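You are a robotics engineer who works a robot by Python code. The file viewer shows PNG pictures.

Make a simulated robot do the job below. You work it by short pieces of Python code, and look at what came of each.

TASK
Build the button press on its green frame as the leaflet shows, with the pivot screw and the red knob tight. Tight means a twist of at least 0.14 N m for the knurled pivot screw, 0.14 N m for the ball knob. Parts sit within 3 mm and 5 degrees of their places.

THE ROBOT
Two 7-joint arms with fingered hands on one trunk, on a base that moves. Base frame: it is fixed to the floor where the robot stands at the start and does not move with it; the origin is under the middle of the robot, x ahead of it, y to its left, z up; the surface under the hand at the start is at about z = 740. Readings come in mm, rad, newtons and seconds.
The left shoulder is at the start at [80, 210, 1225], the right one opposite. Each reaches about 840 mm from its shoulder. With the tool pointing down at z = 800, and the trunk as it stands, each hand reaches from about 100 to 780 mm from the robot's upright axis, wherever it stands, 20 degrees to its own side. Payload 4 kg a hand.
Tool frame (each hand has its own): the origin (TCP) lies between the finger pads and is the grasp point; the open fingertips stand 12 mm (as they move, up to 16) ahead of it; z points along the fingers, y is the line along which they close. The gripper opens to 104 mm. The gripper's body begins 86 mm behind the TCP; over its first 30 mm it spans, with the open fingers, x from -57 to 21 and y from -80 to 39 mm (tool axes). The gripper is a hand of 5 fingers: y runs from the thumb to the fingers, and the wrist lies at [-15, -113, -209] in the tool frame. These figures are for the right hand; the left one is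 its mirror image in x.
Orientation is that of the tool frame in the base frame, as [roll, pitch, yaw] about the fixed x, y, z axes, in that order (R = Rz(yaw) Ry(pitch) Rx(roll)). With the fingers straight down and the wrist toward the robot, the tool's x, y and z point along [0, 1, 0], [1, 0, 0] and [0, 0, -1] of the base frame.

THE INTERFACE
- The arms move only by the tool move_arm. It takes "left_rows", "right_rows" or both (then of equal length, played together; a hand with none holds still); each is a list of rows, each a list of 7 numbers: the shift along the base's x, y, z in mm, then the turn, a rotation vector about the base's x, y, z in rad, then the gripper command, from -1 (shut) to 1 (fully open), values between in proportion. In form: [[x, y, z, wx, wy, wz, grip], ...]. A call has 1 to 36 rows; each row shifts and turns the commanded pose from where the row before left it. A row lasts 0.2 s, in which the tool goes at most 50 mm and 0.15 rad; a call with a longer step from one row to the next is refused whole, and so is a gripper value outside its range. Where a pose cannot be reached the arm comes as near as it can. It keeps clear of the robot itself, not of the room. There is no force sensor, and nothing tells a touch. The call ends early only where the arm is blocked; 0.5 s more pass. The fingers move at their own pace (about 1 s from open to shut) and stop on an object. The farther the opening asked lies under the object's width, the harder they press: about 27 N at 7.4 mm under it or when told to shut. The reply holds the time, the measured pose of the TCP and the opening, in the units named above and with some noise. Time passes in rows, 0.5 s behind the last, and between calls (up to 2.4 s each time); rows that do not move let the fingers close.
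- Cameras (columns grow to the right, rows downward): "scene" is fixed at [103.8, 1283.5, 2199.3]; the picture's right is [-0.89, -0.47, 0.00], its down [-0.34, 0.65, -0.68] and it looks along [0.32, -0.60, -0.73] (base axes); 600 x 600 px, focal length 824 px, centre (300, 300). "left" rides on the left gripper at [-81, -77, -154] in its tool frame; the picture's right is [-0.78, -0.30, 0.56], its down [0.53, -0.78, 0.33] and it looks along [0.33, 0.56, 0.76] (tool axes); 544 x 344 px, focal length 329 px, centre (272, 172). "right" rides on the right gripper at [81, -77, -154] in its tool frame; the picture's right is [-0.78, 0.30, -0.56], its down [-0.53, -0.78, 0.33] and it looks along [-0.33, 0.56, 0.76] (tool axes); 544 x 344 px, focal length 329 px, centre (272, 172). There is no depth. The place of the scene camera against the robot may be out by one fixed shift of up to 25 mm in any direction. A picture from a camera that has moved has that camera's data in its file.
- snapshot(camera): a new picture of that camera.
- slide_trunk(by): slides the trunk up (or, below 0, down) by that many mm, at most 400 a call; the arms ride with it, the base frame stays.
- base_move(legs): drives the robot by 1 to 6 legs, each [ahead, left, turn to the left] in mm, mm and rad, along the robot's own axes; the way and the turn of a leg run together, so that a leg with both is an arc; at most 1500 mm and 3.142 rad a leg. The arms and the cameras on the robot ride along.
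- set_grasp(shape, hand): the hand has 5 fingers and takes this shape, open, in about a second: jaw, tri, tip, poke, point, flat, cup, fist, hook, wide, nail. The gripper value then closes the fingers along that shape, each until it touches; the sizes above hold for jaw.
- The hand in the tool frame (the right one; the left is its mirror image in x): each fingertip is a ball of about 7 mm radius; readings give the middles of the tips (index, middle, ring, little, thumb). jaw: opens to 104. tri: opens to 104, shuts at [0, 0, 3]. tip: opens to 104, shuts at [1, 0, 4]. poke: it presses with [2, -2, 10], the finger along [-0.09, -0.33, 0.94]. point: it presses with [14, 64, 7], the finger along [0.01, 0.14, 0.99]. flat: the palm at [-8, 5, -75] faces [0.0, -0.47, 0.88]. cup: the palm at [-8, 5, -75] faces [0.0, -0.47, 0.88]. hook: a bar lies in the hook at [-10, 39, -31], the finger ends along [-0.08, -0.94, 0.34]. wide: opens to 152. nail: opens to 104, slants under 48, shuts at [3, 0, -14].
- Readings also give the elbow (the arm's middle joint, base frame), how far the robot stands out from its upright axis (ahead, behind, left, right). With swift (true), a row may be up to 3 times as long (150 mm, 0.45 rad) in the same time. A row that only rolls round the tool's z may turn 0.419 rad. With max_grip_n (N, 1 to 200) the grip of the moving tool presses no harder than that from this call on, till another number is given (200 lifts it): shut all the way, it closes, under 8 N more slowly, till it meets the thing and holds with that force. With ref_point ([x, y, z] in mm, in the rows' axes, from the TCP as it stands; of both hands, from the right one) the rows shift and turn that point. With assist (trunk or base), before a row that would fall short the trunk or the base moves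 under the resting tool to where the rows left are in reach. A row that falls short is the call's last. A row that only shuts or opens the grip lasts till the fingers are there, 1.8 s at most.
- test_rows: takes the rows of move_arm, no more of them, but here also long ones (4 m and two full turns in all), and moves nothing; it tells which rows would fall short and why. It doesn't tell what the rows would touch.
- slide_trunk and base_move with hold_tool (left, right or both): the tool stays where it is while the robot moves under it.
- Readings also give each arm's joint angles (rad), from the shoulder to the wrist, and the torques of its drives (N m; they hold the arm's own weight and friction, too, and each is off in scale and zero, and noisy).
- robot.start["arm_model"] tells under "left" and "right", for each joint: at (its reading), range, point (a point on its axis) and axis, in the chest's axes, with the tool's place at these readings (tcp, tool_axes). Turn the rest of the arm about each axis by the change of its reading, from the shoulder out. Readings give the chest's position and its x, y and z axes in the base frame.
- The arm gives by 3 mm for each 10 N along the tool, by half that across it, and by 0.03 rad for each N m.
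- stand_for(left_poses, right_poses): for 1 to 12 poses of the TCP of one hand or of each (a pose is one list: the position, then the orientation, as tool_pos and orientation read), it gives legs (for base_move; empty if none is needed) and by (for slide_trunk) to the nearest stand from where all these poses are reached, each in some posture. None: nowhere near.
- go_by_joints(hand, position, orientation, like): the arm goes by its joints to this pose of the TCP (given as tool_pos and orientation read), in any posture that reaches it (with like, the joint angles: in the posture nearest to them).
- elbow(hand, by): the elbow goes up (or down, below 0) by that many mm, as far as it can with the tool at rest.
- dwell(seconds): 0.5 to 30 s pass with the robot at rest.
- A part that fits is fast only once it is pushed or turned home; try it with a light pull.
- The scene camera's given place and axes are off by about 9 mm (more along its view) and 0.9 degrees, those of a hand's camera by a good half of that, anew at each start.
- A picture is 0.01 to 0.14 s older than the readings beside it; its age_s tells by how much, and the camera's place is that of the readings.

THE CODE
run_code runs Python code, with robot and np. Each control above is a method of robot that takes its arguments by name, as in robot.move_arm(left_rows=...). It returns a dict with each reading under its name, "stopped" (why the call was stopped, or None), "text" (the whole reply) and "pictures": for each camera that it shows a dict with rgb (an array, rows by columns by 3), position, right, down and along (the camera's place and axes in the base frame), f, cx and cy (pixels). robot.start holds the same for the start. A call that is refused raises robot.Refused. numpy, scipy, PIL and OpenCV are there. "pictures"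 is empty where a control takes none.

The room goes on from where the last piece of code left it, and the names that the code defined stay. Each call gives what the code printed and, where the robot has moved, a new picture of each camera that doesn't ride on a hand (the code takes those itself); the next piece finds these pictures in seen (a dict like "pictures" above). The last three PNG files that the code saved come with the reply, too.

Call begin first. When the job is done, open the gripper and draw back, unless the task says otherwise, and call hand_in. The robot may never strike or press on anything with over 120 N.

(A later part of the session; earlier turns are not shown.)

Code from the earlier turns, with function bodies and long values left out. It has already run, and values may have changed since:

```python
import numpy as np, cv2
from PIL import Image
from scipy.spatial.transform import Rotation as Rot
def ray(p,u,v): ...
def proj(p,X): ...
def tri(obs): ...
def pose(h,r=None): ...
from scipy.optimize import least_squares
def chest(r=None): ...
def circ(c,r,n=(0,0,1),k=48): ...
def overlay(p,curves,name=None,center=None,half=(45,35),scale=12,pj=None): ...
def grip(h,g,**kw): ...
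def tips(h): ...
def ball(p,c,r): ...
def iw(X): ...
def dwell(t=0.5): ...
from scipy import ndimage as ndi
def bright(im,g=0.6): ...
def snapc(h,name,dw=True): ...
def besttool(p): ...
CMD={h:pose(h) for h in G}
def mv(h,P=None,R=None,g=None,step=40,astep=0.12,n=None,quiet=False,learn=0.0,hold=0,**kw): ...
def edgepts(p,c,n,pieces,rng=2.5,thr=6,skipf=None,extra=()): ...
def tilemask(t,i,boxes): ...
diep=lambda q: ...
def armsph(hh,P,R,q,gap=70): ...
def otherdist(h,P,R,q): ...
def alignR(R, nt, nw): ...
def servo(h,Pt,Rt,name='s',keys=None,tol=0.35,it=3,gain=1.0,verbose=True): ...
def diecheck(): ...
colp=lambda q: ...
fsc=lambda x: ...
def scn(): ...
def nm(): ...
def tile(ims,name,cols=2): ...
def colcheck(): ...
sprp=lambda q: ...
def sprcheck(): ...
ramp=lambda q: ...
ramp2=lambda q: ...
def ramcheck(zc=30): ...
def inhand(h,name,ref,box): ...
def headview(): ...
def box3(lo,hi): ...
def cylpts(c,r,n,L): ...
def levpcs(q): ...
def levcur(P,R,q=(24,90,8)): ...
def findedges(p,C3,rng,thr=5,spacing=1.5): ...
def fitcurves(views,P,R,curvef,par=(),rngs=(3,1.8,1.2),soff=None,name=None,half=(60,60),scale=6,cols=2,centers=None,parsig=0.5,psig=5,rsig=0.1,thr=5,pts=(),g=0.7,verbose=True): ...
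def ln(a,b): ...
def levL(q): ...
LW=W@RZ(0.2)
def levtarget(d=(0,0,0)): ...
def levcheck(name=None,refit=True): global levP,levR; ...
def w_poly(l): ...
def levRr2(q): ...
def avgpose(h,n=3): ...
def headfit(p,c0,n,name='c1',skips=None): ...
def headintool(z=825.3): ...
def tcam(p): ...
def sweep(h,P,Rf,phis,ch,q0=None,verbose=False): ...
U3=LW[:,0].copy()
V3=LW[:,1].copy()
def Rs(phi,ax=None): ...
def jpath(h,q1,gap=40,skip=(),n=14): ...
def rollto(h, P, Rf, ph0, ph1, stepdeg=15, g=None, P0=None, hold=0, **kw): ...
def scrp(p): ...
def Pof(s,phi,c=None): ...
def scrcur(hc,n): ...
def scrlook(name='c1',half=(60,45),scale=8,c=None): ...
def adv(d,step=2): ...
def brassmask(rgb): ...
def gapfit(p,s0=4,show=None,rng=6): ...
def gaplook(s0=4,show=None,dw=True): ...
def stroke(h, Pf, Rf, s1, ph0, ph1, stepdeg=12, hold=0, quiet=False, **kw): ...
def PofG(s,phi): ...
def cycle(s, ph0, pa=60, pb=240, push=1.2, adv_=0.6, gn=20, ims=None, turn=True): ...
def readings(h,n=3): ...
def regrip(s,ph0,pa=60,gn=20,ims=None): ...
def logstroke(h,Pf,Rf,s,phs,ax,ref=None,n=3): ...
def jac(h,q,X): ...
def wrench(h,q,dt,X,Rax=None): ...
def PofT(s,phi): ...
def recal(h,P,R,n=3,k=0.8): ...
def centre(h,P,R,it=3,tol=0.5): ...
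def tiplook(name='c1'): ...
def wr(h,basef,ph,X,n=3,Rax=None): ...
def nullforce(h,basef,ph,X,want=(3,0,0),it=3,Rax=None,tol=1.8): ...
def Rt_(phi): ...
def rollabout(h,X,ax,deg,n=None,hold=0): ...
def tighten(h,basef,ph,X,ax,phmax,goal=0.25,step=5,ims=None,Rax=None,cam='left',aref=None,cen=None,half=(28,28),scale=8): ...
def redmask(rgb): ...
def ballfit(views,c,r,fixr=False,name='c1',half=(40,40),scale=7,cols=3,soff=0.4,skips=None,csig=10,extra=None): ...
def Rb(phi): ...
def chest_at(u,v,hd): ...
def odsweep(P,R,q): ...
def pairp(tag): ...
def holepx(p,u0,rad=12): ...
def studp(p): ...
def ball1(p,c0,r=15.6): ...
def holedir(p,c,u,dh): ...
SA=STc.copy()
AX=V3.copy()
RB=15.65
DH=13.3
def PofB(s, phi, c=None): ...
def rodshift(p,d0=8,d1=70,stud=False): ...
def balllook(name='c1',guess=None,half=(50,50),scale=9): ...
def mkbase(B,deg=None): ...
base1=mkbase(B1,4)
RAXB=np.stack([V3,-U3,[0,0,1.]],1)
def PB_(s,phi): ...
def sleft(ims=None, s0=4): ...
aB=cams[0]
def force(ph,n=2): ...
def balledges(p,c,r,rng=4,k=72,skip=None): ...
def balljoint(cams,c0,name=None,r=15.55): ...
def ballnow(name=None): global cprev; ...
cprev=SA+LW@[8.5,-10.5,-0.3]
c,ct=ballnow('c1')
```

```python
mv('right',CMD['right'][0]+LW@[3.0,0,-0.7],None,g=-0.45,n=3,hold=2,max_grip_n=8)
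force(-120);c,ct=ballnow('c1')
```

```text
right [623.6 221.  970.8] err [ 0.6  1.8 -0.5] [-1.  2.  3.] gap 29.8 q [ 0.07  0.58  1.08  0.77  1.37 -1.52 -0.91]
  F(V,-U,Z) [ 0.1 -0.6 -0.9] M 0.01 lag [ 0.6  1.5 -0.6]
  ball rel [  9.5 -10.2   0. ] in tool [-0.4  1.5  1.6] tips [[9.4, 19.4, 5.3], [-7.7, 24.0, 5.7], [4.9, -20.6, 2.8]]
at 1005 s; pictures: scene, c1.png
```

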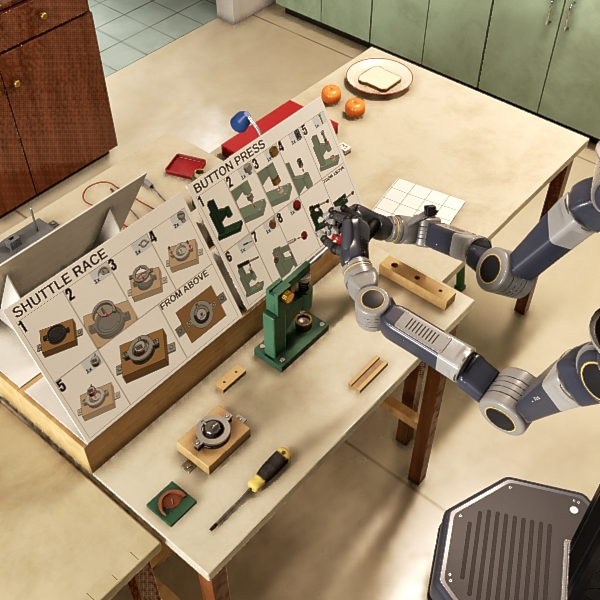

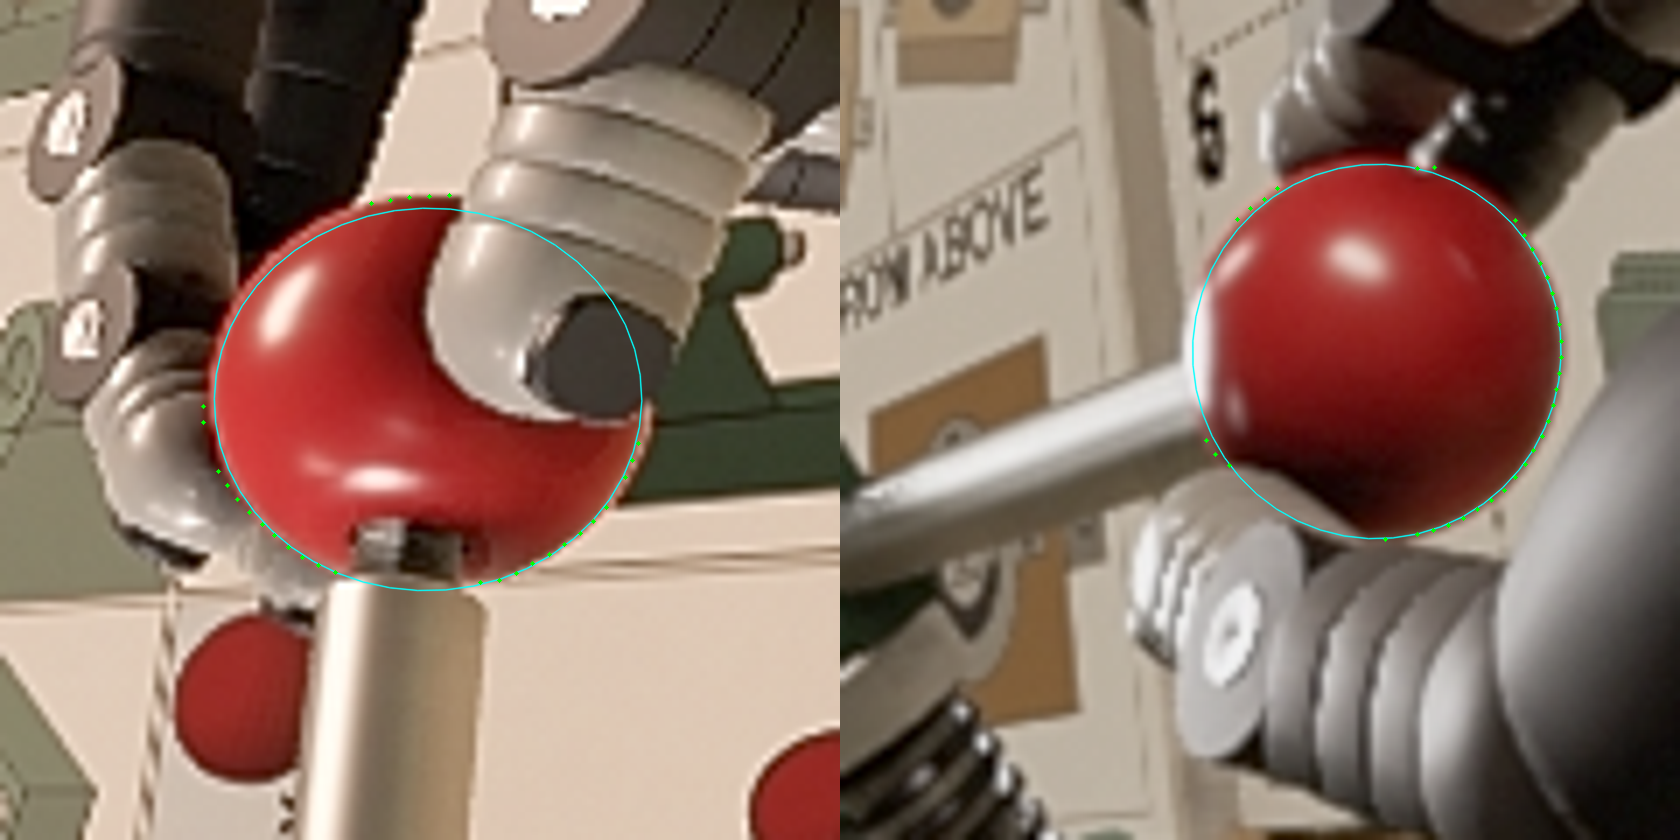

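```python
grip('right',-1,max_grip_n=6);force(-120);c,ct=ballnow()
P0_=CMD['right'][0].copy()
for k in (1.5,3.0):
    mv('right',P0_-V3*k,None,quiet=True);f=force(-120,3);c,ct=ballnow('c1')
    if f[0]<-3:break
mv('right',P0_-V3*0.3,None,quiet=True);f=force(-120,2)
```

```text
F(V,-U,Z) [ 0.   0.2 -1.2] M -0.01 lag [ 0.7  1.6 -0.7]
  ball rel [  8.3 -10.5  -0.1] in tool [0.3 0.6 1.1] tips [[9.0, 18.0, 4.3], [-9.2, 18.6, 4.3], [2.9, -21.7, 3.1]]
  F(V,-U,Z) [-2.2  0.  -0.4] M 0.01 lag [ 0.5  2.1 -0.8]
  ball rel [  8.3 -11.5   0.7] in tool [1.3 0.4 1. ] tips [[9.0, 18.0, 4.3], [-7.3, 18.5, 3.7], [3.4, -20.8, 2.5]]
  F(V,-U,Z) [-3.5 -0.6  0.6] M 0.02 lag [ 0.5  2.3 -0.6]
  ball rel [  7.9 -11.9   0.7] in tool [0.8 0.6 1.9] tips [[9.1, 18.7, 4.4], [-7.3, 18.5, 3.7], [3.4, -20.8, 2.5]]
  F(V,-U,Z) [ 0.9 -0.6 -0.3] M 0.01 lag [ 0.   0.5 -0.6]
at 1014 s; pictures: scene, c1.png
```

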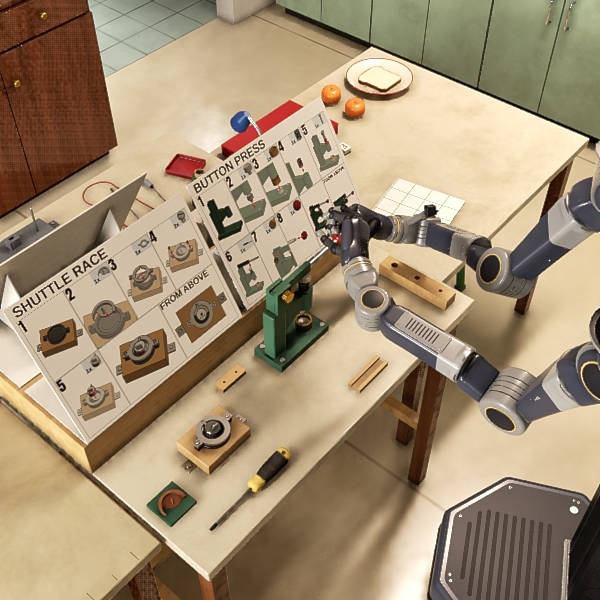

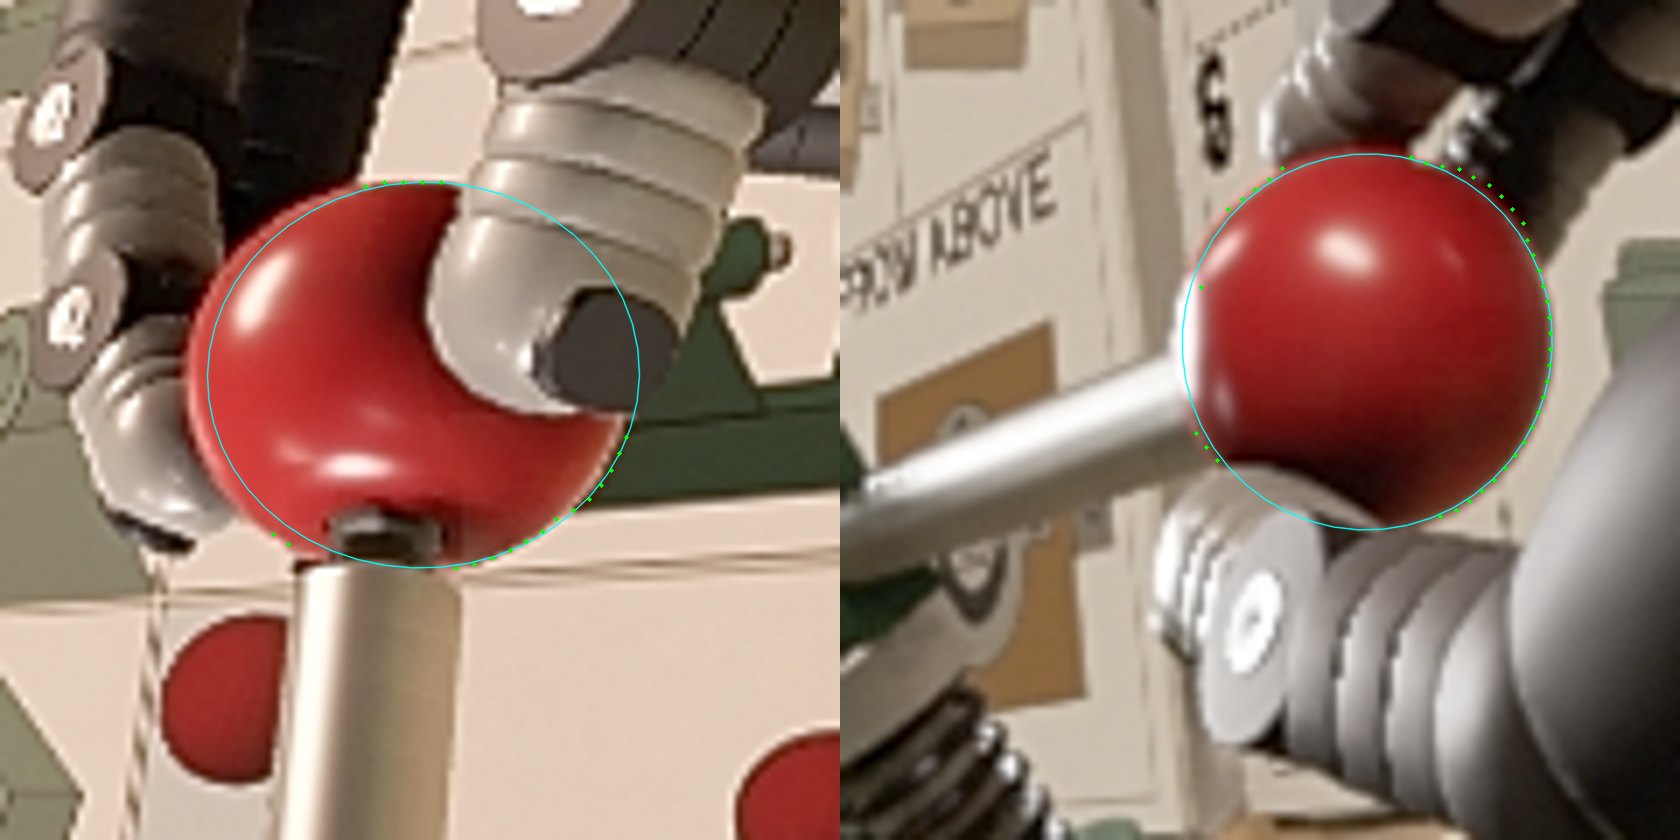

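```python
mv('right',CMD['right'][0]-U3*8.2+[0,0,0.3],None,step=2,quiet=True);force(-120)
grip('right',-0.14);dwell(0.5);c,ct=ballnow('c1')
def knobgap(ims=None,a=None):
    a=a or snapc('left',nm(),False);o,nn=rodshift(a,d0=14);q=dict(a,cx=a['cx']+o[0],cy=a['cy']+o[1])
    c,E=ball1(q,SA-AX*9.5,15.55);ax=proj(q,SA+AX*20)-proj(q,SA);k=np.linalg.norm(ax)/20;ax/=np.linalg.norm(ax)
    f=a['rgb'].astype(float);m=(f[...,0]-f[...,1])/(f[...,0]+f[...,1]+50);tt=np.arange(-16,16,0.2);ed=[]
    for side in (-8.2,8.2):
        p0=proj(q,SA+AX*6.6)+nn*side;pts=p0+tt[:,None]*ax-0.5;v=ndi.map_coordinates(m,[pts[:,1],pts[:,0]],order=1);i=np.nonzero(v>0.2)[0]
        if len(i):ed.append(p0@ax+tt[i.max()])
    s=(np.mean(ed)-proj(q,c)@ax)/k
    if ims is not None:
        cen=proj(aB,SA-AX*3);im=overlay(dict(q,rgb=bright(q['rgb'],0.7)),[ball(q,c,15.55)],center=cen,half=(40,40),scale=6);ims.append(im)
    return round(s,2)
ims=[];print(knobgap(ims));tile(ims,'c2',1)
```

```text
F(V,-U,Z) [ 0.3  0.2 -0.3] M 0.00 lag [-0.4  0.8 -0.1]
  ball rel [ -0.7 -10.8   1.8] in tool [0.5 0.1 0.9] tips [[9.3, 29.5, 4.6], [-8.1, 28.9, 3.9], [-0.3, -31.0, 2.0]]
14.33
at 1019 s; pictures: scene, c1.png, c2.png
```

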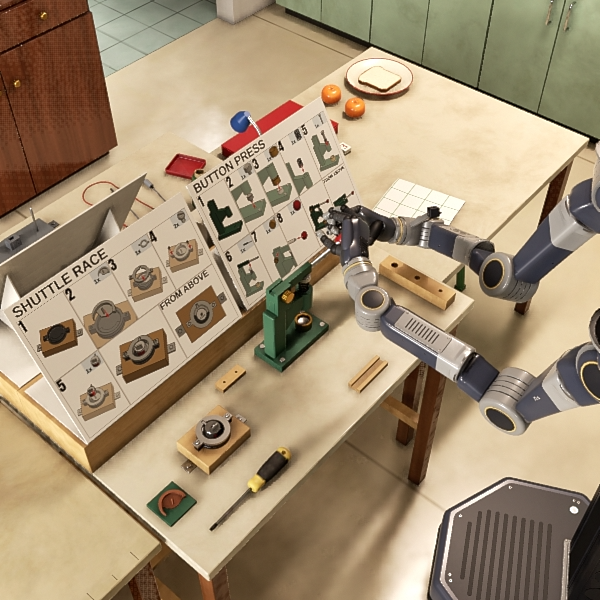

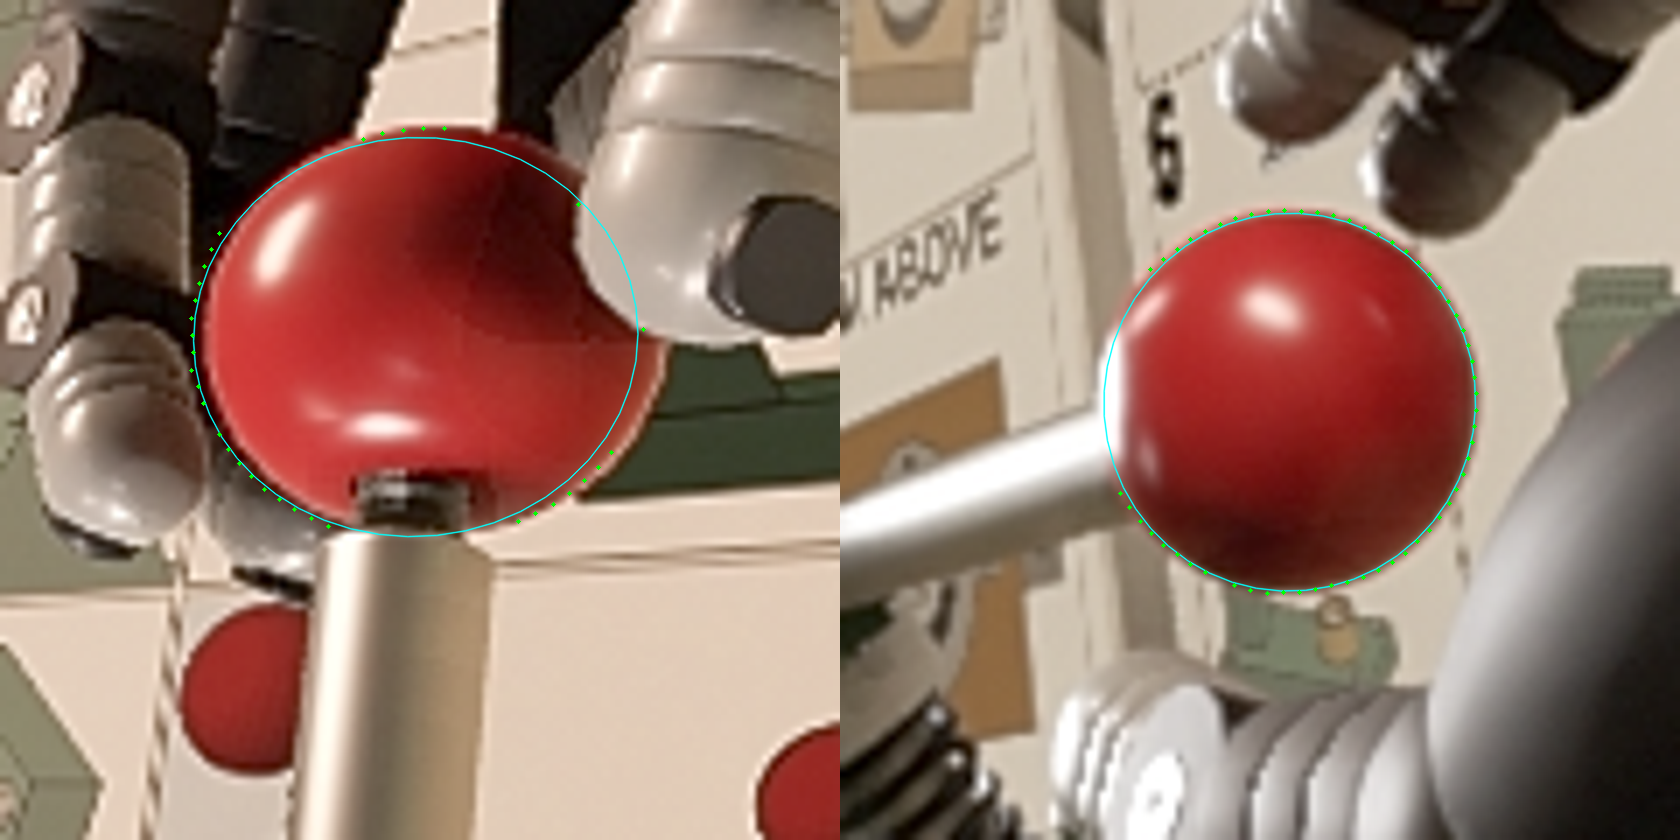

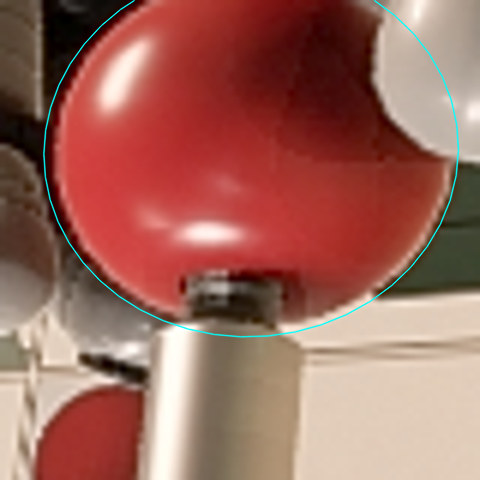

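```python
def knobgap(ims=None,a=None):
    a=a or snapc('left',nm(),False);o,nn=rodshift(a,d0=14);q=dict(a,cx=a['cx']+o[0],cy=a['cy']+o[1])
    ax=proj(q,SA+AX*20)-proj(q,SA);k=np.linalg.norm(ax)/20;ax/=np.linalg.norm(ax);p0=proj(q,SA+AX*6.6)
    g=a['rgb'][...,1].astype(float);tt=np.arange(-32,14,0.2)
    pr=np.mean([ndi.map_coordinates(g,((p0+nn*d+tt[:,None]*ax-0.5)[:,::-1]).T,order=1) for d in np.arange(-5,5.1,1)],0)
    lev=np.median(pr[-20:]);i=np.nonzero(pr<0.6*lev)[0].max();sh=tt[i]
    m=(tt<sh-7.5)&(tt>sh-24);j=np.argmax(np.where(m,pr,0));ww=np.clip(pr-0.75*pr[j],0,None)*(abs(tt-tt[j])<4);hl=(ww@tt)/ww.sum()
    if ims is not None:ims.append(overlay(dict(q,rgb=bright(q['rgb'],0.7)),[],center=proj(aB,SA-AX*3),half=(36,36),scale=6))
    return round((sh-hl)/k,2)
cBt=np.array([-0.3,0.8,3.3]);offB=np.zeros(3)
def PG(s,phi):return PofB(s,phi)+offB
def bregrip(s,ph0,pa=-135,gn=10,ims=None):
    global offB,cprev
    grip('right',-0.14)
    if ph0!=pa:stroke('right',PG,Rb,s,ph0,pa,stepdeg=8,quiet=True)
    d=readings('right',2);e=d['P']-CMD['right'][0];er=Rot.from_matrix(d['R']@CMD['right'][1].T).as_rotvec()
    CMD['right']=(CMD['right'][0]+0.5*e,Rot.from_rotvec(0.5*er).as_matrix()@CMD['right'][1])
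    cprev=SA+AX*(6.6-s-DH);c,ct=ballnow();print('  gap mark',knobgap(ims),'free err',(LW.T@e).round(1),(LW.T@er*1000).round(0))
    dv=Rb(pa)@(ct-cBt)
    if np.linalg.norm(dv)>6:print('odd offset',dv);return False
    mv('right',CMD['right'][0]+0.5*e*0+dv,Rb(pa),quiet=True)
    grip('right',-1,max_grip_n=gn);return True
def bturn(s,phs,push=0.5,Mstop=0.12):
    for p0,p1 in zip(phs[:-1],phs[1:]):
        stroke('right',PG,Rb,s-push-1.25*(p1-phs[0])/360,p0,p1,stepdeg=7,quiet=True);d=wr('right',base1,p1,SA+AX*(6.6-s-DH),2,RAXB);t=tips('right')[[0,1,4]]
        print(' ',p1,'F',d['w'][:3].round(1),'M %.2f'%d['w'][3],t.round(1).tolist())
        if d['w'][3]>Mstop or abs(t[2,0])>3 or np.abs(d['w'][:3]).max()>8:return p1,False
    return p1,True
ims=[];s=4.1
if bregrip(s,-120,ims=ims):
    ph,ok=bturn(s,[-135,-120,-90,-45,0]);s-=0.47
    if ok and bregrip(s,ph,ims=ims):
        ph,ok=bturn(s,[-135,-90,-45,0]);s-=0.47
print(knobgap(ims));tile(ims,'c1',4)
```

```text
ball rel [ -1.2 -11.7   0.5] in tool [-0.3  0.1  1.5] tips [[9.3, 29.5, 4.6], [-8.1, 28.9, 3.9], [-0.3, -31.0, 2.0]]
  gap mark 8.04 free err [-0.7  1.3  1.2] [-4. -0.  2.]
  -120 F [ 1.7 -0.2 -1.4] M -0.01 [[9.4, 17.2, 4.1], [-9.5, 18.4, 4.4], [1.3, -21.1, 3.1]]
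  -90 F [ 0.6  0.3 -0.3] M 0.02 [[9.4, 17.2, 4.1], [-9.5, 18.4, 4.4], [-0.4, -21.2, 3.1]]
  -45 F [-0.5 -0.1  0.3] M 0.02 [[8.7, 17.0, 3.9], [-9.5, 18.4, 4.4], [-0.4, -21.2, 3.1]]
  0 F [ 2.7 -0.5 -0.4] M 0.03 [[8.7, 17.0, 3.9], [-9.5, 18.4, 4.4], [0.6, -21.8, 2.6]]
  ball rel [  0.9 -11.3  -0.3] in tool [-0.2  1.   2.1] tips [[9.8, 29.8, 4.5], [-8.6, 29.3, 3.6], [0.6, -30.9, 3.4]]
  gap mark 7.44 free err [ 1.5  0.2 -0.1] [2. 8. 6.]
  -90 F [-0.   0.6 -0.4] M 0.01 [[9.2, 18.1, 4.0], [-8.6, 18.1, 3.6], [0.4, -19.7, 3.1]]
  -45 F [-0.8 -0.   0.9] M 0.02 [[9.2, 18.1, 4.0], [-8.6, 18.1, 3.6], [-1.4, -20.4, 3.0]]
  0 F [-0.8 -0.3 -0.3] M -0.01 [[9.2, 18.1, 4.0], [-8.6, 18.1, 3.6], [-1.4, -20.4, 3.0]]
6.99
at 1053 s; pictures: scene, c1.png
```

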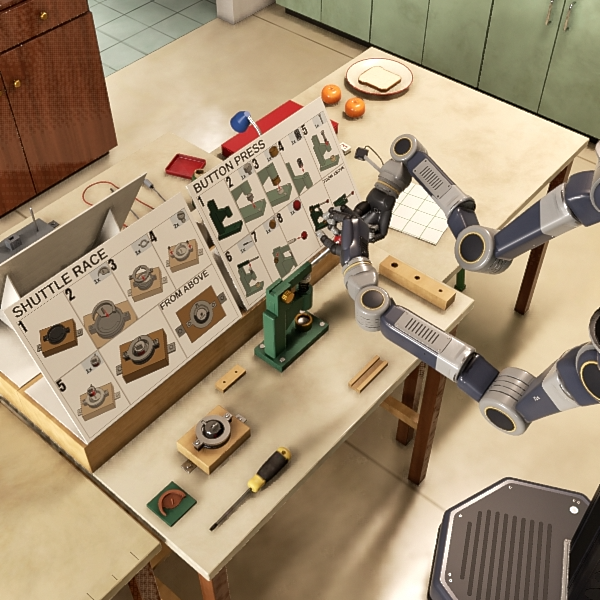

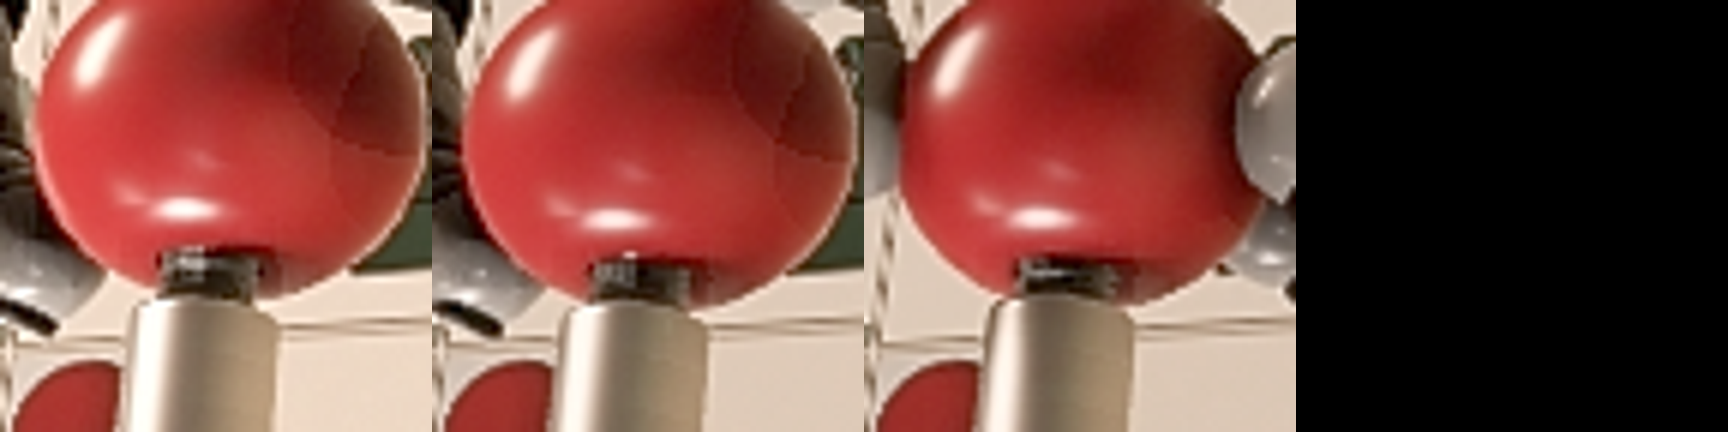

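```python
ims=[];s=3.7
for i in range(4):
    if not bregrip(s,ph,ims=ims):ph=-135;break
    ph,ok=bturn(s,[-135,-90,-45,0]);s-=0.47
    if not ok:break
print(knobgap(ims));tile(ims,'c1',4)
```

```text
ball rel [  1.4 -11.3   0.1] in tool [-0.5  0.4  2.2] tips [[9.0, 30.4, 3.8], [-9.4, 30.1, 3.8], [-0.2, -29.4, 2.2]]
  gap mark 7.05 free err [ 1.5 -0.   0.1] [-2.  4.  1.]
  -90 F [ 1.9  0.6 -0.8] M 0.01 [[8.8, 17.2, 3.6], [-9.1, 17.7, 3.4], [-0.8, -20.8, 3.0]]
  -45 F [-1.3  0.3 -0.1] M 0.01 [[8.8, 17.2, 3.6], [-9.1, 17.7, 3.4], [-0.8, -20.8, 3.0]]
  0 F [-0.4 -0.  -0.2] M -0.04 [[8.8, 17.2, 3.6], [-9.1, 17.7, 3.4], [-0.8, -20.8, 3.0]]
  ball rel [-1.6 -9.7  0.3] in tool [0.  0.9 3.1] tips [[9.0, 29.0, 4.0], [-8.9, 29.1, 3.6], [-0.1, -31.0, 2.6]]
  gap mark 6.65 free err [-1.6 -0.  -0.3] [ 3.  4. -1.]
  -90 F [-0.2  0.7  1.4] M 0.03 [[10.0, 15.6, 5.3], [-8.7, 17.2, 4.3], [0.9, -22.2, 3.1]]
  -45 F [ 0.8 -0.2  1.3] M 0.01 [[10.0, 15.6, 5.3], [-8.7, 17.2, 4.3], [0.9, -22.2, 3.1]]
  0 F [-0.7 -0.2  1.5] M 0.01 [[10.0, 15.6, 5.3], [-8.7, 17.2, 4.3], [0.8, -22.1, 2.8]]
  ball rel [ 1.  -9.4  0.8] in tool [-1.2  1.5  2.4] tips [[9.0, 31.0, 3.7], [-8.2, 30.0, 3.3], [-0.2, -30.7, 3.4]]
  gap mark 6.03 free err [0.9 0.5 0.6] [ 2. 10.  2.]
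  -90 F [1.1 0.5 0. ] M 0.05 [[9.1, 17.9, 3.4], [-9.8, 17.6, 5.0], [-0.7, -21.0, 3.1]]
  -45 F [ 2.1 -0.1  1.5] M 0.00 [[9.1, 17.9, 3.4], [-9.8, 17.6, 5.0], [0.1, -19.8, 3.6]]
  0 F [ 0.9 -0.   1.1] M -0.01 [[9.1, 17.9, 3.4], [-9.8, 17.6, 5.0], [0.1, -19.8, 3.6]]
  ball rel [ 0.  -9.1  0.6] in tool [ 0.8 -0.9  3. ] tips [[7.0, 28.6, 3.7], [-7.9, 29.4, 4.2], [-0.8, -30.7, 2.7]]
  gap mark 4.65 free err [ 2.1  0.5 -0.2] [-0.  4.  7.]
  -90 F [-0.9  0.2  1.5] M 0.02 [[8.0, 18.0, 4.2], [-9.0, 17.4, 4.3], [-0.1, -21.9, 3.0]]
  -45 F [-0.8 -0.3  1.5] M 0.02 [[8.0, 18.0, 4.2], [-9.0, 17.4, 4.3], [-0.1, -21.9, 3.0]]
  0 F [-0.7 -0.1  1.3] M -0.03 [[8.7, 18.3, 4.1], [-9.0, 17.4, 4.3], [-0.1, -21.9, 3.0]]
4.17
at 1123 s; pictures: scene, c1.png
```

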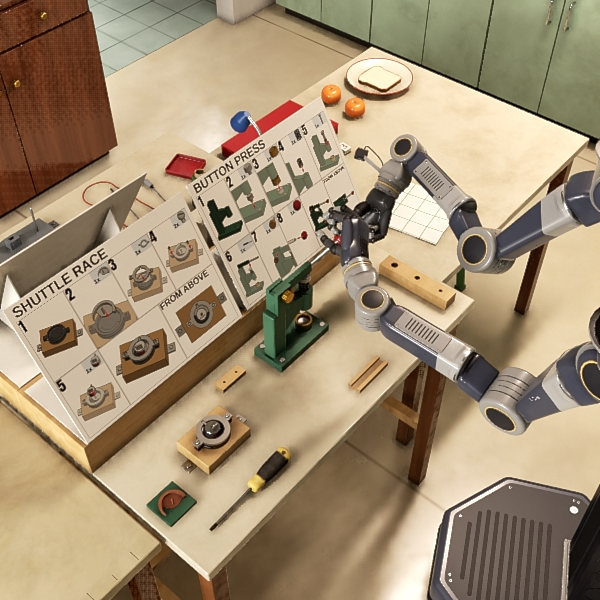

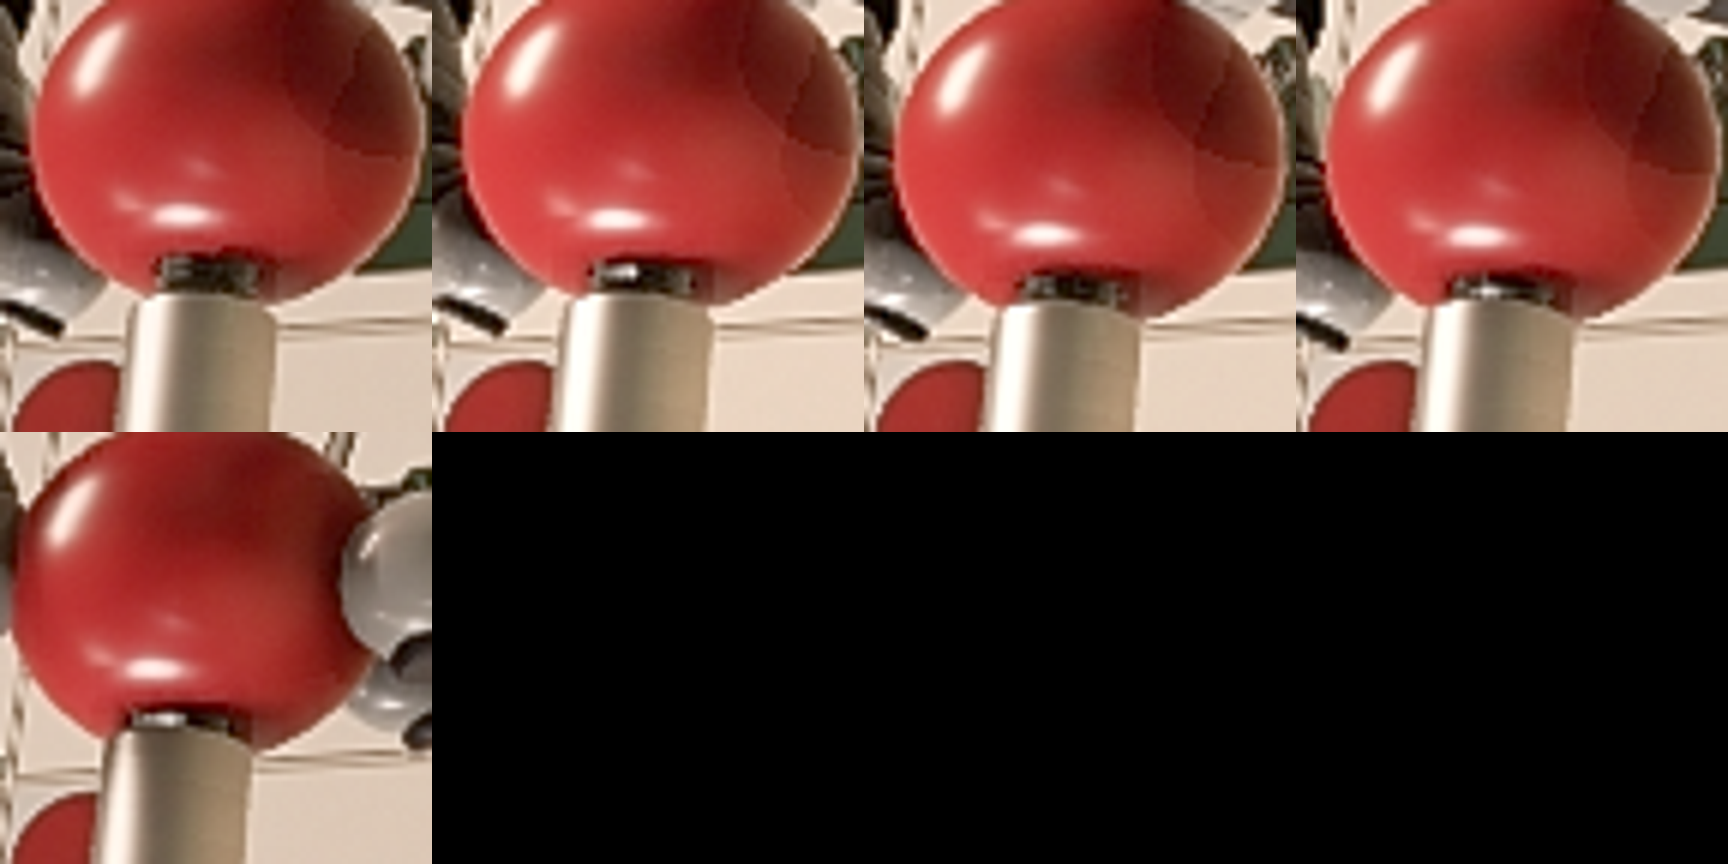

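```python
ims=[];s=1.8;offB=np.array([0,0,-0.6])
for i in range(3):
    if not bregrip(s,ph,ims=ims):ph=-135;break
    ph,ok=bturn(s,[-135,-108,-81,-54,-27,0],Mstop=0.1);s-=0.47
    if not ok:break
print(knobgap(ims));tile(ims,'c1',4)
```

```text
ball rel [ 1.6 -9.8  0.8] in tool [-0.8  0.9  1.9] tips [[8.9, 28.5, 4.3], [-7.8, 29.9, 4.3], [-0.8, -31.3, 2.8]]
  gap mark 4.13 free err [1.3 0.3 1.2] [2. 6. 2.]
  -108 F [-0.3  0.6  0.3] M 0.06 [[8.5, 18.2, 3.5], [-9.2, 17.8, 3.8], [0.4, -21.9, 2.8]]
  -81 F [-0.6  0.  -0.2] M 0.04 [[8.5, 18.2, 3.5], [-8.8, 17.6, 4.2], [-0.6, -21.4, 2.8]]
  -54 F [-1.2  0.1  0.1] M 0.03 [[8.8, 18.3, 3.5], [-8.8, 17.6, 4.2], [-0.6, -21.4, 2.8]]
  -27 F [-0.4 -0.3 -0.6] M -0.07 [[7.2, 17.7, 3.9], [-8.9, 16.7, 4.3], [-0.2, -21.3, 3.4]]
  0 F [ 0.3 -0.  -0.5] M -0.06 [[7.2, 17.7, 3.9], [-8.9, 16.7, 4.3], [0.5, -21.4, 3.6]]
  ball rel [ 0.2 -8.6  0.3] in tool [-1.6  3.1  3.1] tips [[9.2, 29.8, 3.7], [-7.5, 29.1, 4.5], [-0.9, -29.6, 2.9]]
  gap mark 4.86 free err [-2.6 -0.3 -0.4] [-2.  4.  4.]
  -108 F [-1.4  0.8  0.1] M 0.01 [[8.0, 16.9, 3.7], [-8.0, 16.4, 3.9], [-0.8, -22.1, 3.7]]
  -81 F [-1.2  0.3  1.6] M 0.05 [[8.0, 16.9, 3.7], [-7.6, 17.0, 3.1], [0.5, -21.8, 2.9]]
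  -54 F [-0.   0.2  1.5] M -0.01 [[8.3, 18.0, 4.1], [-8.9, 16.7, 3.0], [-0.1, -21.3, 3.0]]
  -27 F [ 0.2 -0.   1.7] M 0.01 [[8.3, 18.0, 4.1], [-9.0, 17.3, 3.9], [-0.1, -21.3, 3.0]]
  0 F [-0.9 -0.2  1.2] M -0.02 [[8.3, 18.0, 4.1], [-9.0, 17.3, 3.9], [-0.1, -21.3, 3.0]]
  ball rel [ 0.7 -8.1  0.8] in tool [-0.1  0.1  1.6] tips [[8.8, 30.7, 5.3], [-8.6, 29.0, 4.4], [0.6, -30.6, 2.8]]
  gap mark 4.62 free err [0.9 0.9 0.9] [ 2.  7. -0.]
  -108 F [ 1.7  0.7 -0.4] M 0.05 [[8.9, 17.4, 4.5], [-9.1, 17.9, 4.0], [-0.1, -20.5, 3.2]]
  -81 F [-1.2  0.6 -0.1] M 0.06 [[8.9, 17.4, 4.5], [-8.8, 17.4, 3.9], [-0.1, -20.5, 3.2]]
  -54 F [ 0.9 -0.2  1.6] M -0.01 [[8.9, 17.4, 4.5], [-8.9, 16.6, 3.7], [1.0, -20.7, 2.5]]
  -27 F [2.  0.1 1.7] M -0.01 [[8.9, 17.4, 4.5], [-9.0, 18.7, 4.1], [1.0, -20.7, 2.5]]
  0 F [ 1.  -0.2  1. ] M -0.01 [[10.6, 17.4, 5.2], [-9.0, 18.7, 4.1], [1.0, -20.7, 2.5]]
numpy/_core/fromnumeric.py:3860: RuntimeWarning: Mean of empty slice.
  return _methods._mean(a, axis=axis, dtype=dtype,
numpy/_core/_methods.py:144: RuntimeWarning: invalid value encountered in scalar divide
  ret = ret.dtype.type(ret / rcount)
Traceback (most recent call last):
  File "code175", line 2, in knobgap
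    a=a or snapc('left',nm(),False);o,nn=rodshift(a,d0=14);q=dict(a,cx=a['cx']+o[0],cy=a['cy']+o[1])
                                         ~~~~~~~~^^^^^^^^^
  File "code162", line 12, in rodshift
    q=dict(p,cx=p['cx']+o[0],cy=p['cy']+o[1]);E=np.array([u for k,u in edgepts(q,SA,-AX,pcs,rg,6) if e0<u@ax<e1])
                                                                       ~~~~~~~^^^^^^^^^^^^^^^^^^^
  File "code66", line 11, in edgepts
    hs=[hullof(p,c,n,pc) for pc in pieces]
        ~~~~~~^^^^^^^^^^
  File "code66", line 7, in hullof
    pts=np.concatenate([proj(p,circ(c-n*d,r,n,72)[:-1]) for d,r in piece]);H=ConvexHull(pts);return pts[H.vertices],H.equations
                                                                             ~~~~~~~~~~^^^^^
ValueError: Points cannot contain NaN
at 1184 s; pictures: scene
```

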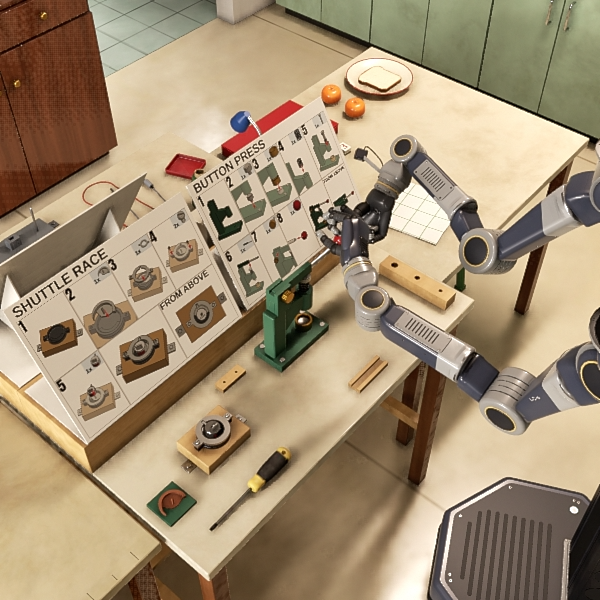

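```python
a=snapc('left',nm(),False)
ims.append(overlay(dict(a,rgb=bright(a['rgb'],0.7)),[],center=proj(aB,SA-AX*3),half=(36,36),scale=6));tile(ims,'c1',4)
print(iw(a['position']),iw(aB['position']),iw(pose('right')[0]),iw(CMD['right'][0]),iw(chest()[0]))
Image.fromarray(bright(a['rgb'],0.8)).resize((1088,688)).save('c2.png')
```

```text
[434.609 307.794 977.324] [434.009 306.857 976.169] [614.075 221.194 973.   ] [615.284 222.13  972.231] [ -22.102  201.824 1270.1  ]
at 1184 s; pictures: c1.png, c2.png
```

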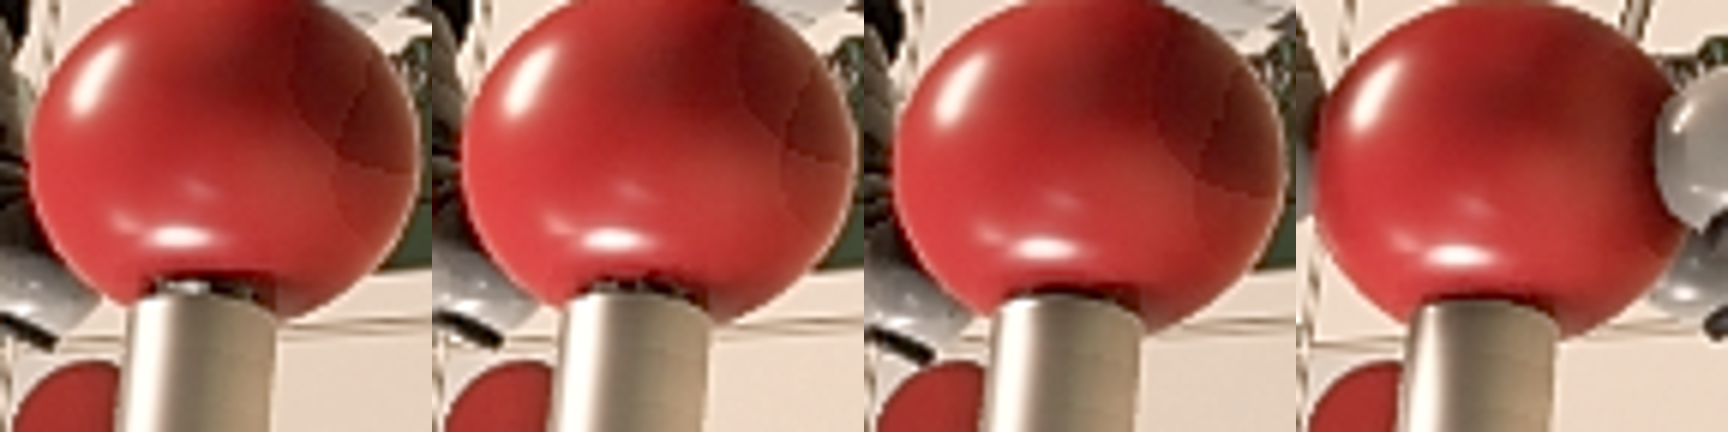

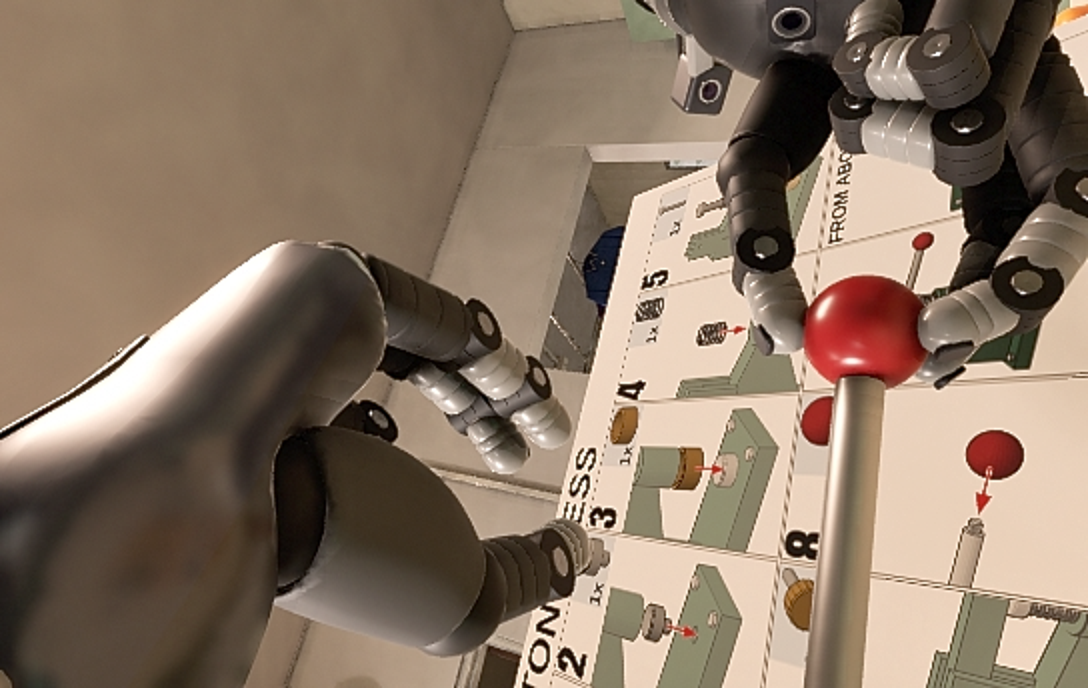

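```python
def knobgap(ims=None,a=None):
    a=a or snapc('left',nm(),False)
    if ims is not None:ims.append(overlay(dict(a,rgb=bright(a['rgb'],0.7)),[],center=proj(aB,SA-AX*3),half=(36,36),scale=6))
    return ''
ims=[];s=0.6
if bregrip(s,0,ims=ims,gn=16):
    ph,ok=bturn(s,list(range(-135,1,15)),push=0.2,Mstop=0.12)
knobgap(ims);tile(ims,'c1',4)
```

```text
ball rel [ 0.  -7.4  0.7] in tool [0.  0.2 4.6] tips [[8.4, 29.8, 3.6], [-9.1, 30.6, 3.5], [0.3, -31.0, 2.6]]
  gap mark  free err [ 0.8 -1.2  0.2] [-2.  4. -2.]
  -120 F [-1.4  0.2 -1. ] M -0.04 [[8.6, 18.5, 4.1], [-9.8, 19.2, 4.1], [-0.1, -18.5, 2.9]]
  -105 F [-0.3  0.5 -1.1] M 0.06 [[8.6, 18.5, 4.1], [-9.8, 19.2, 4.1], [-0.1, -18.5, 2.9]]
  -90 F [-2.2  0.2 -0.3] M 0.05 [[8.0, 18.2, 3.3], [-9.8, 19.2, 4.1], [1.3, -21.0, 3.1]]
  -75 F [-1.  -0.3 -1.7] M -0.01 [[8.0, 18.2, 3.3], [-9.8, 19.2, 4.1], [0.0, -18.9, 2.6]]
  -60 F [-1.2  0.3  0.1] M 0.03 [[8.0, 18.2, 3.3], [-9.8, 19.2, 4.1], [0.0, -18.9, 2.6]]
  -45 F [-1.5  0.4 -0.1] M -0.01 [[8.0, 18.2, 3.3], [-9.8, 19.2, 4.1], [0.0, -18.9, 2.6]]
  -30 F [ 0.6  0.2 -0.3] M 0.04 [[8.0, 18.2, 3.3], [-9.8, 19.2, 4.1], [0.0, -18.9, 2.6]]
  -15 F [-0.7 -0.  -0.6] M -0.05 [[8.0, 18.2, 3.3], [-9.8, 19.2, 4.1], [0.0, -18.9, 2.6]]
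  0 F [ 0.2 -0.4 -0.8] M -0.04 [[9.0, 18.3, 3.9], [-9.9, 17.7, 4.6], [0.9, -17.9, 2.6]]
at 1210 s; pictures: scene, c1.png
```

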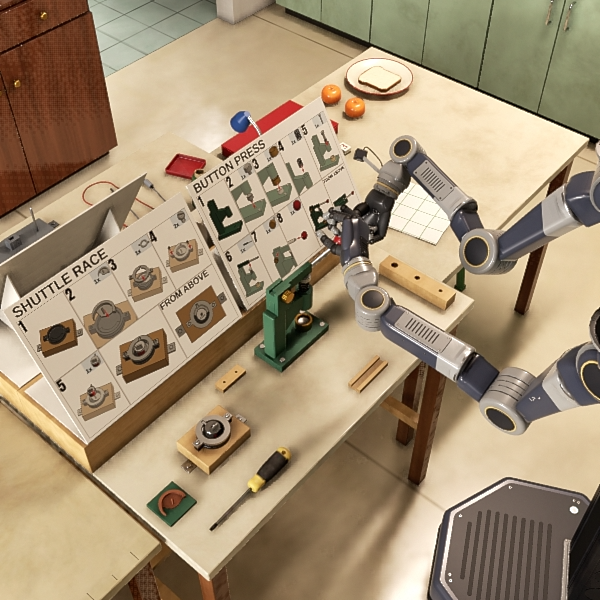

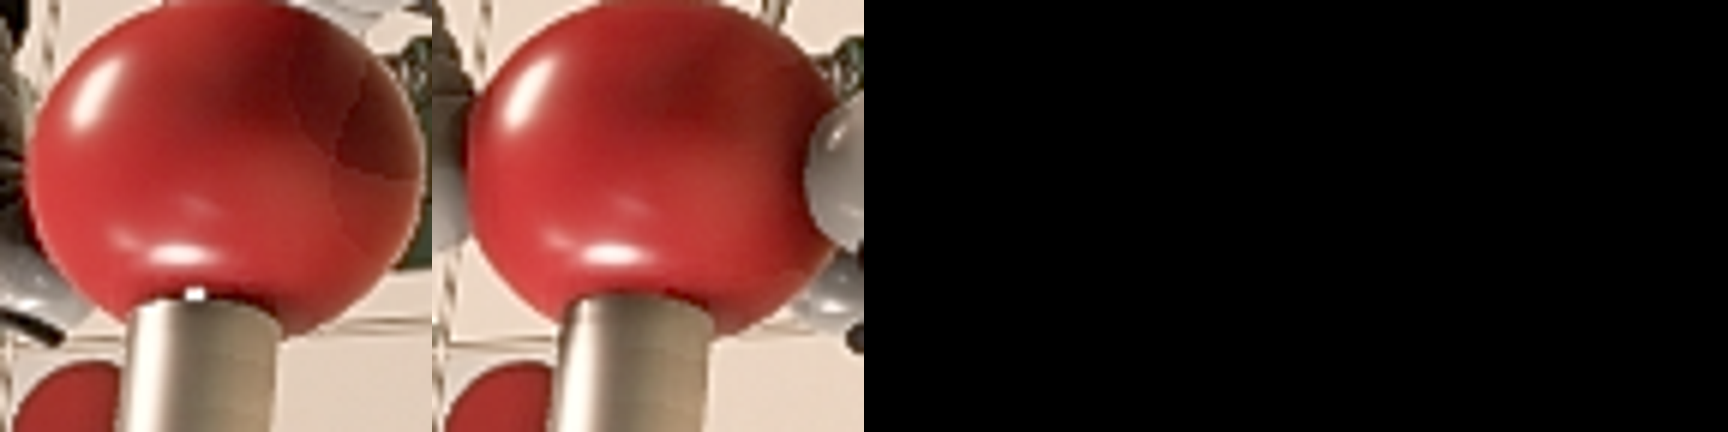

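```python
ims=[];s=0.2
if bregrip(s,0,ims=ims,gn=12):
    grip('right',-1,max_grip_n=22)
    ph,ok=bturn(s,list(range(-135,1,9)),push=0.2,Mstop=0.12)
knobgap(ims);tile(ims,'c1',4)
```

```text
ball rel [-1.  -7.7  0.7] in tool [1.3 1.3 1.8] tips [[9.3, 28.9, 3.8], [-9.1, 28.7, 4.3], [0.6, -31.1, 3.4]]
  gap mark  free err [-0.4  0.7 -1.3] [1. 3. 5.]
  -126 F [ 1.2  0.3 -1.1] M 0.07 [[8.1, 17.4, 5.0], [-9.3, 18.5, 3.9], [1.1, -20.6, 2.7]]
  -117 F [ 1.9 -0.1 -0.7] M 0.01 [[8.1, 17.4, 5.0], [-9.3, 18.5, 3.9], [1.1, -20.6, 2.7]]
  -108 F [-1.2  0.3 -0.5] M 0.07 [[9.9, 17.2, 4.1], [-9.3, 18.5, 3.9], [-0.9, -19.9, 2.5]]
  -99 F [-0.7  0.4  0.1] M 0.07 [[9.2, 17.1, 3.2], [-9.4, 18.5, 4.3], [0.4, -20.0, 3.4]]
  -90 F [-1.4  0.5 -0.1] M 0.09 [[9.2, 17.1, 3.2], [-7.5, 17.5, 4.6], [0.4, -20.0, 3.4]]
  -81 F [-1.7  0.7 -0.1] M 0.07 [[8.3, 17.5, 2.2], [-7.5, 17.5, 4.6], [0.8, -20.1, 3.8]]
  -72 F [-1.1  0.3 -0.1] M 0.08 [[8.3, 17.5, 2.2], [-7.5, 17.5, 4.6], [0.8, -20.1, 3.8]]
  -63 F [-1.1  0.5  0.3] M 0.01 [[8.3, 17.5, 2.2], [-7.5, 17.5, 4.6], [0.8, -20.1, 3.8]]
  -54 F [-0.6 -0.1  0.3] M -0.00 [[9.0, 17.5, 4.3], [-9.2, 17.6, 3.7], [1.1, -19.9, 2.8]]
  -45 F [-0.3  0.2 -1.3] M -0.00 [[9.6, 16.2, 2.8], [-10.0, 18.3, 4.4], [-0.9, -21.0, 3.2]]
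  -36 F [-0.9  0.1  0.8] M 0.04 [[10.5, 18.0, 3.1], [-9.4, 19.3, 4.1], [-0.3, -19.3, 3.0]]
  -27 F [-1.   0.7  0.5] M 0.15 [[8.6, 17.1, 3.2], [-8.4, 20.0, 3.5], [-0.3, -19.3, 3.7]]
at 1242 s; pictures: scene, c1.png
```

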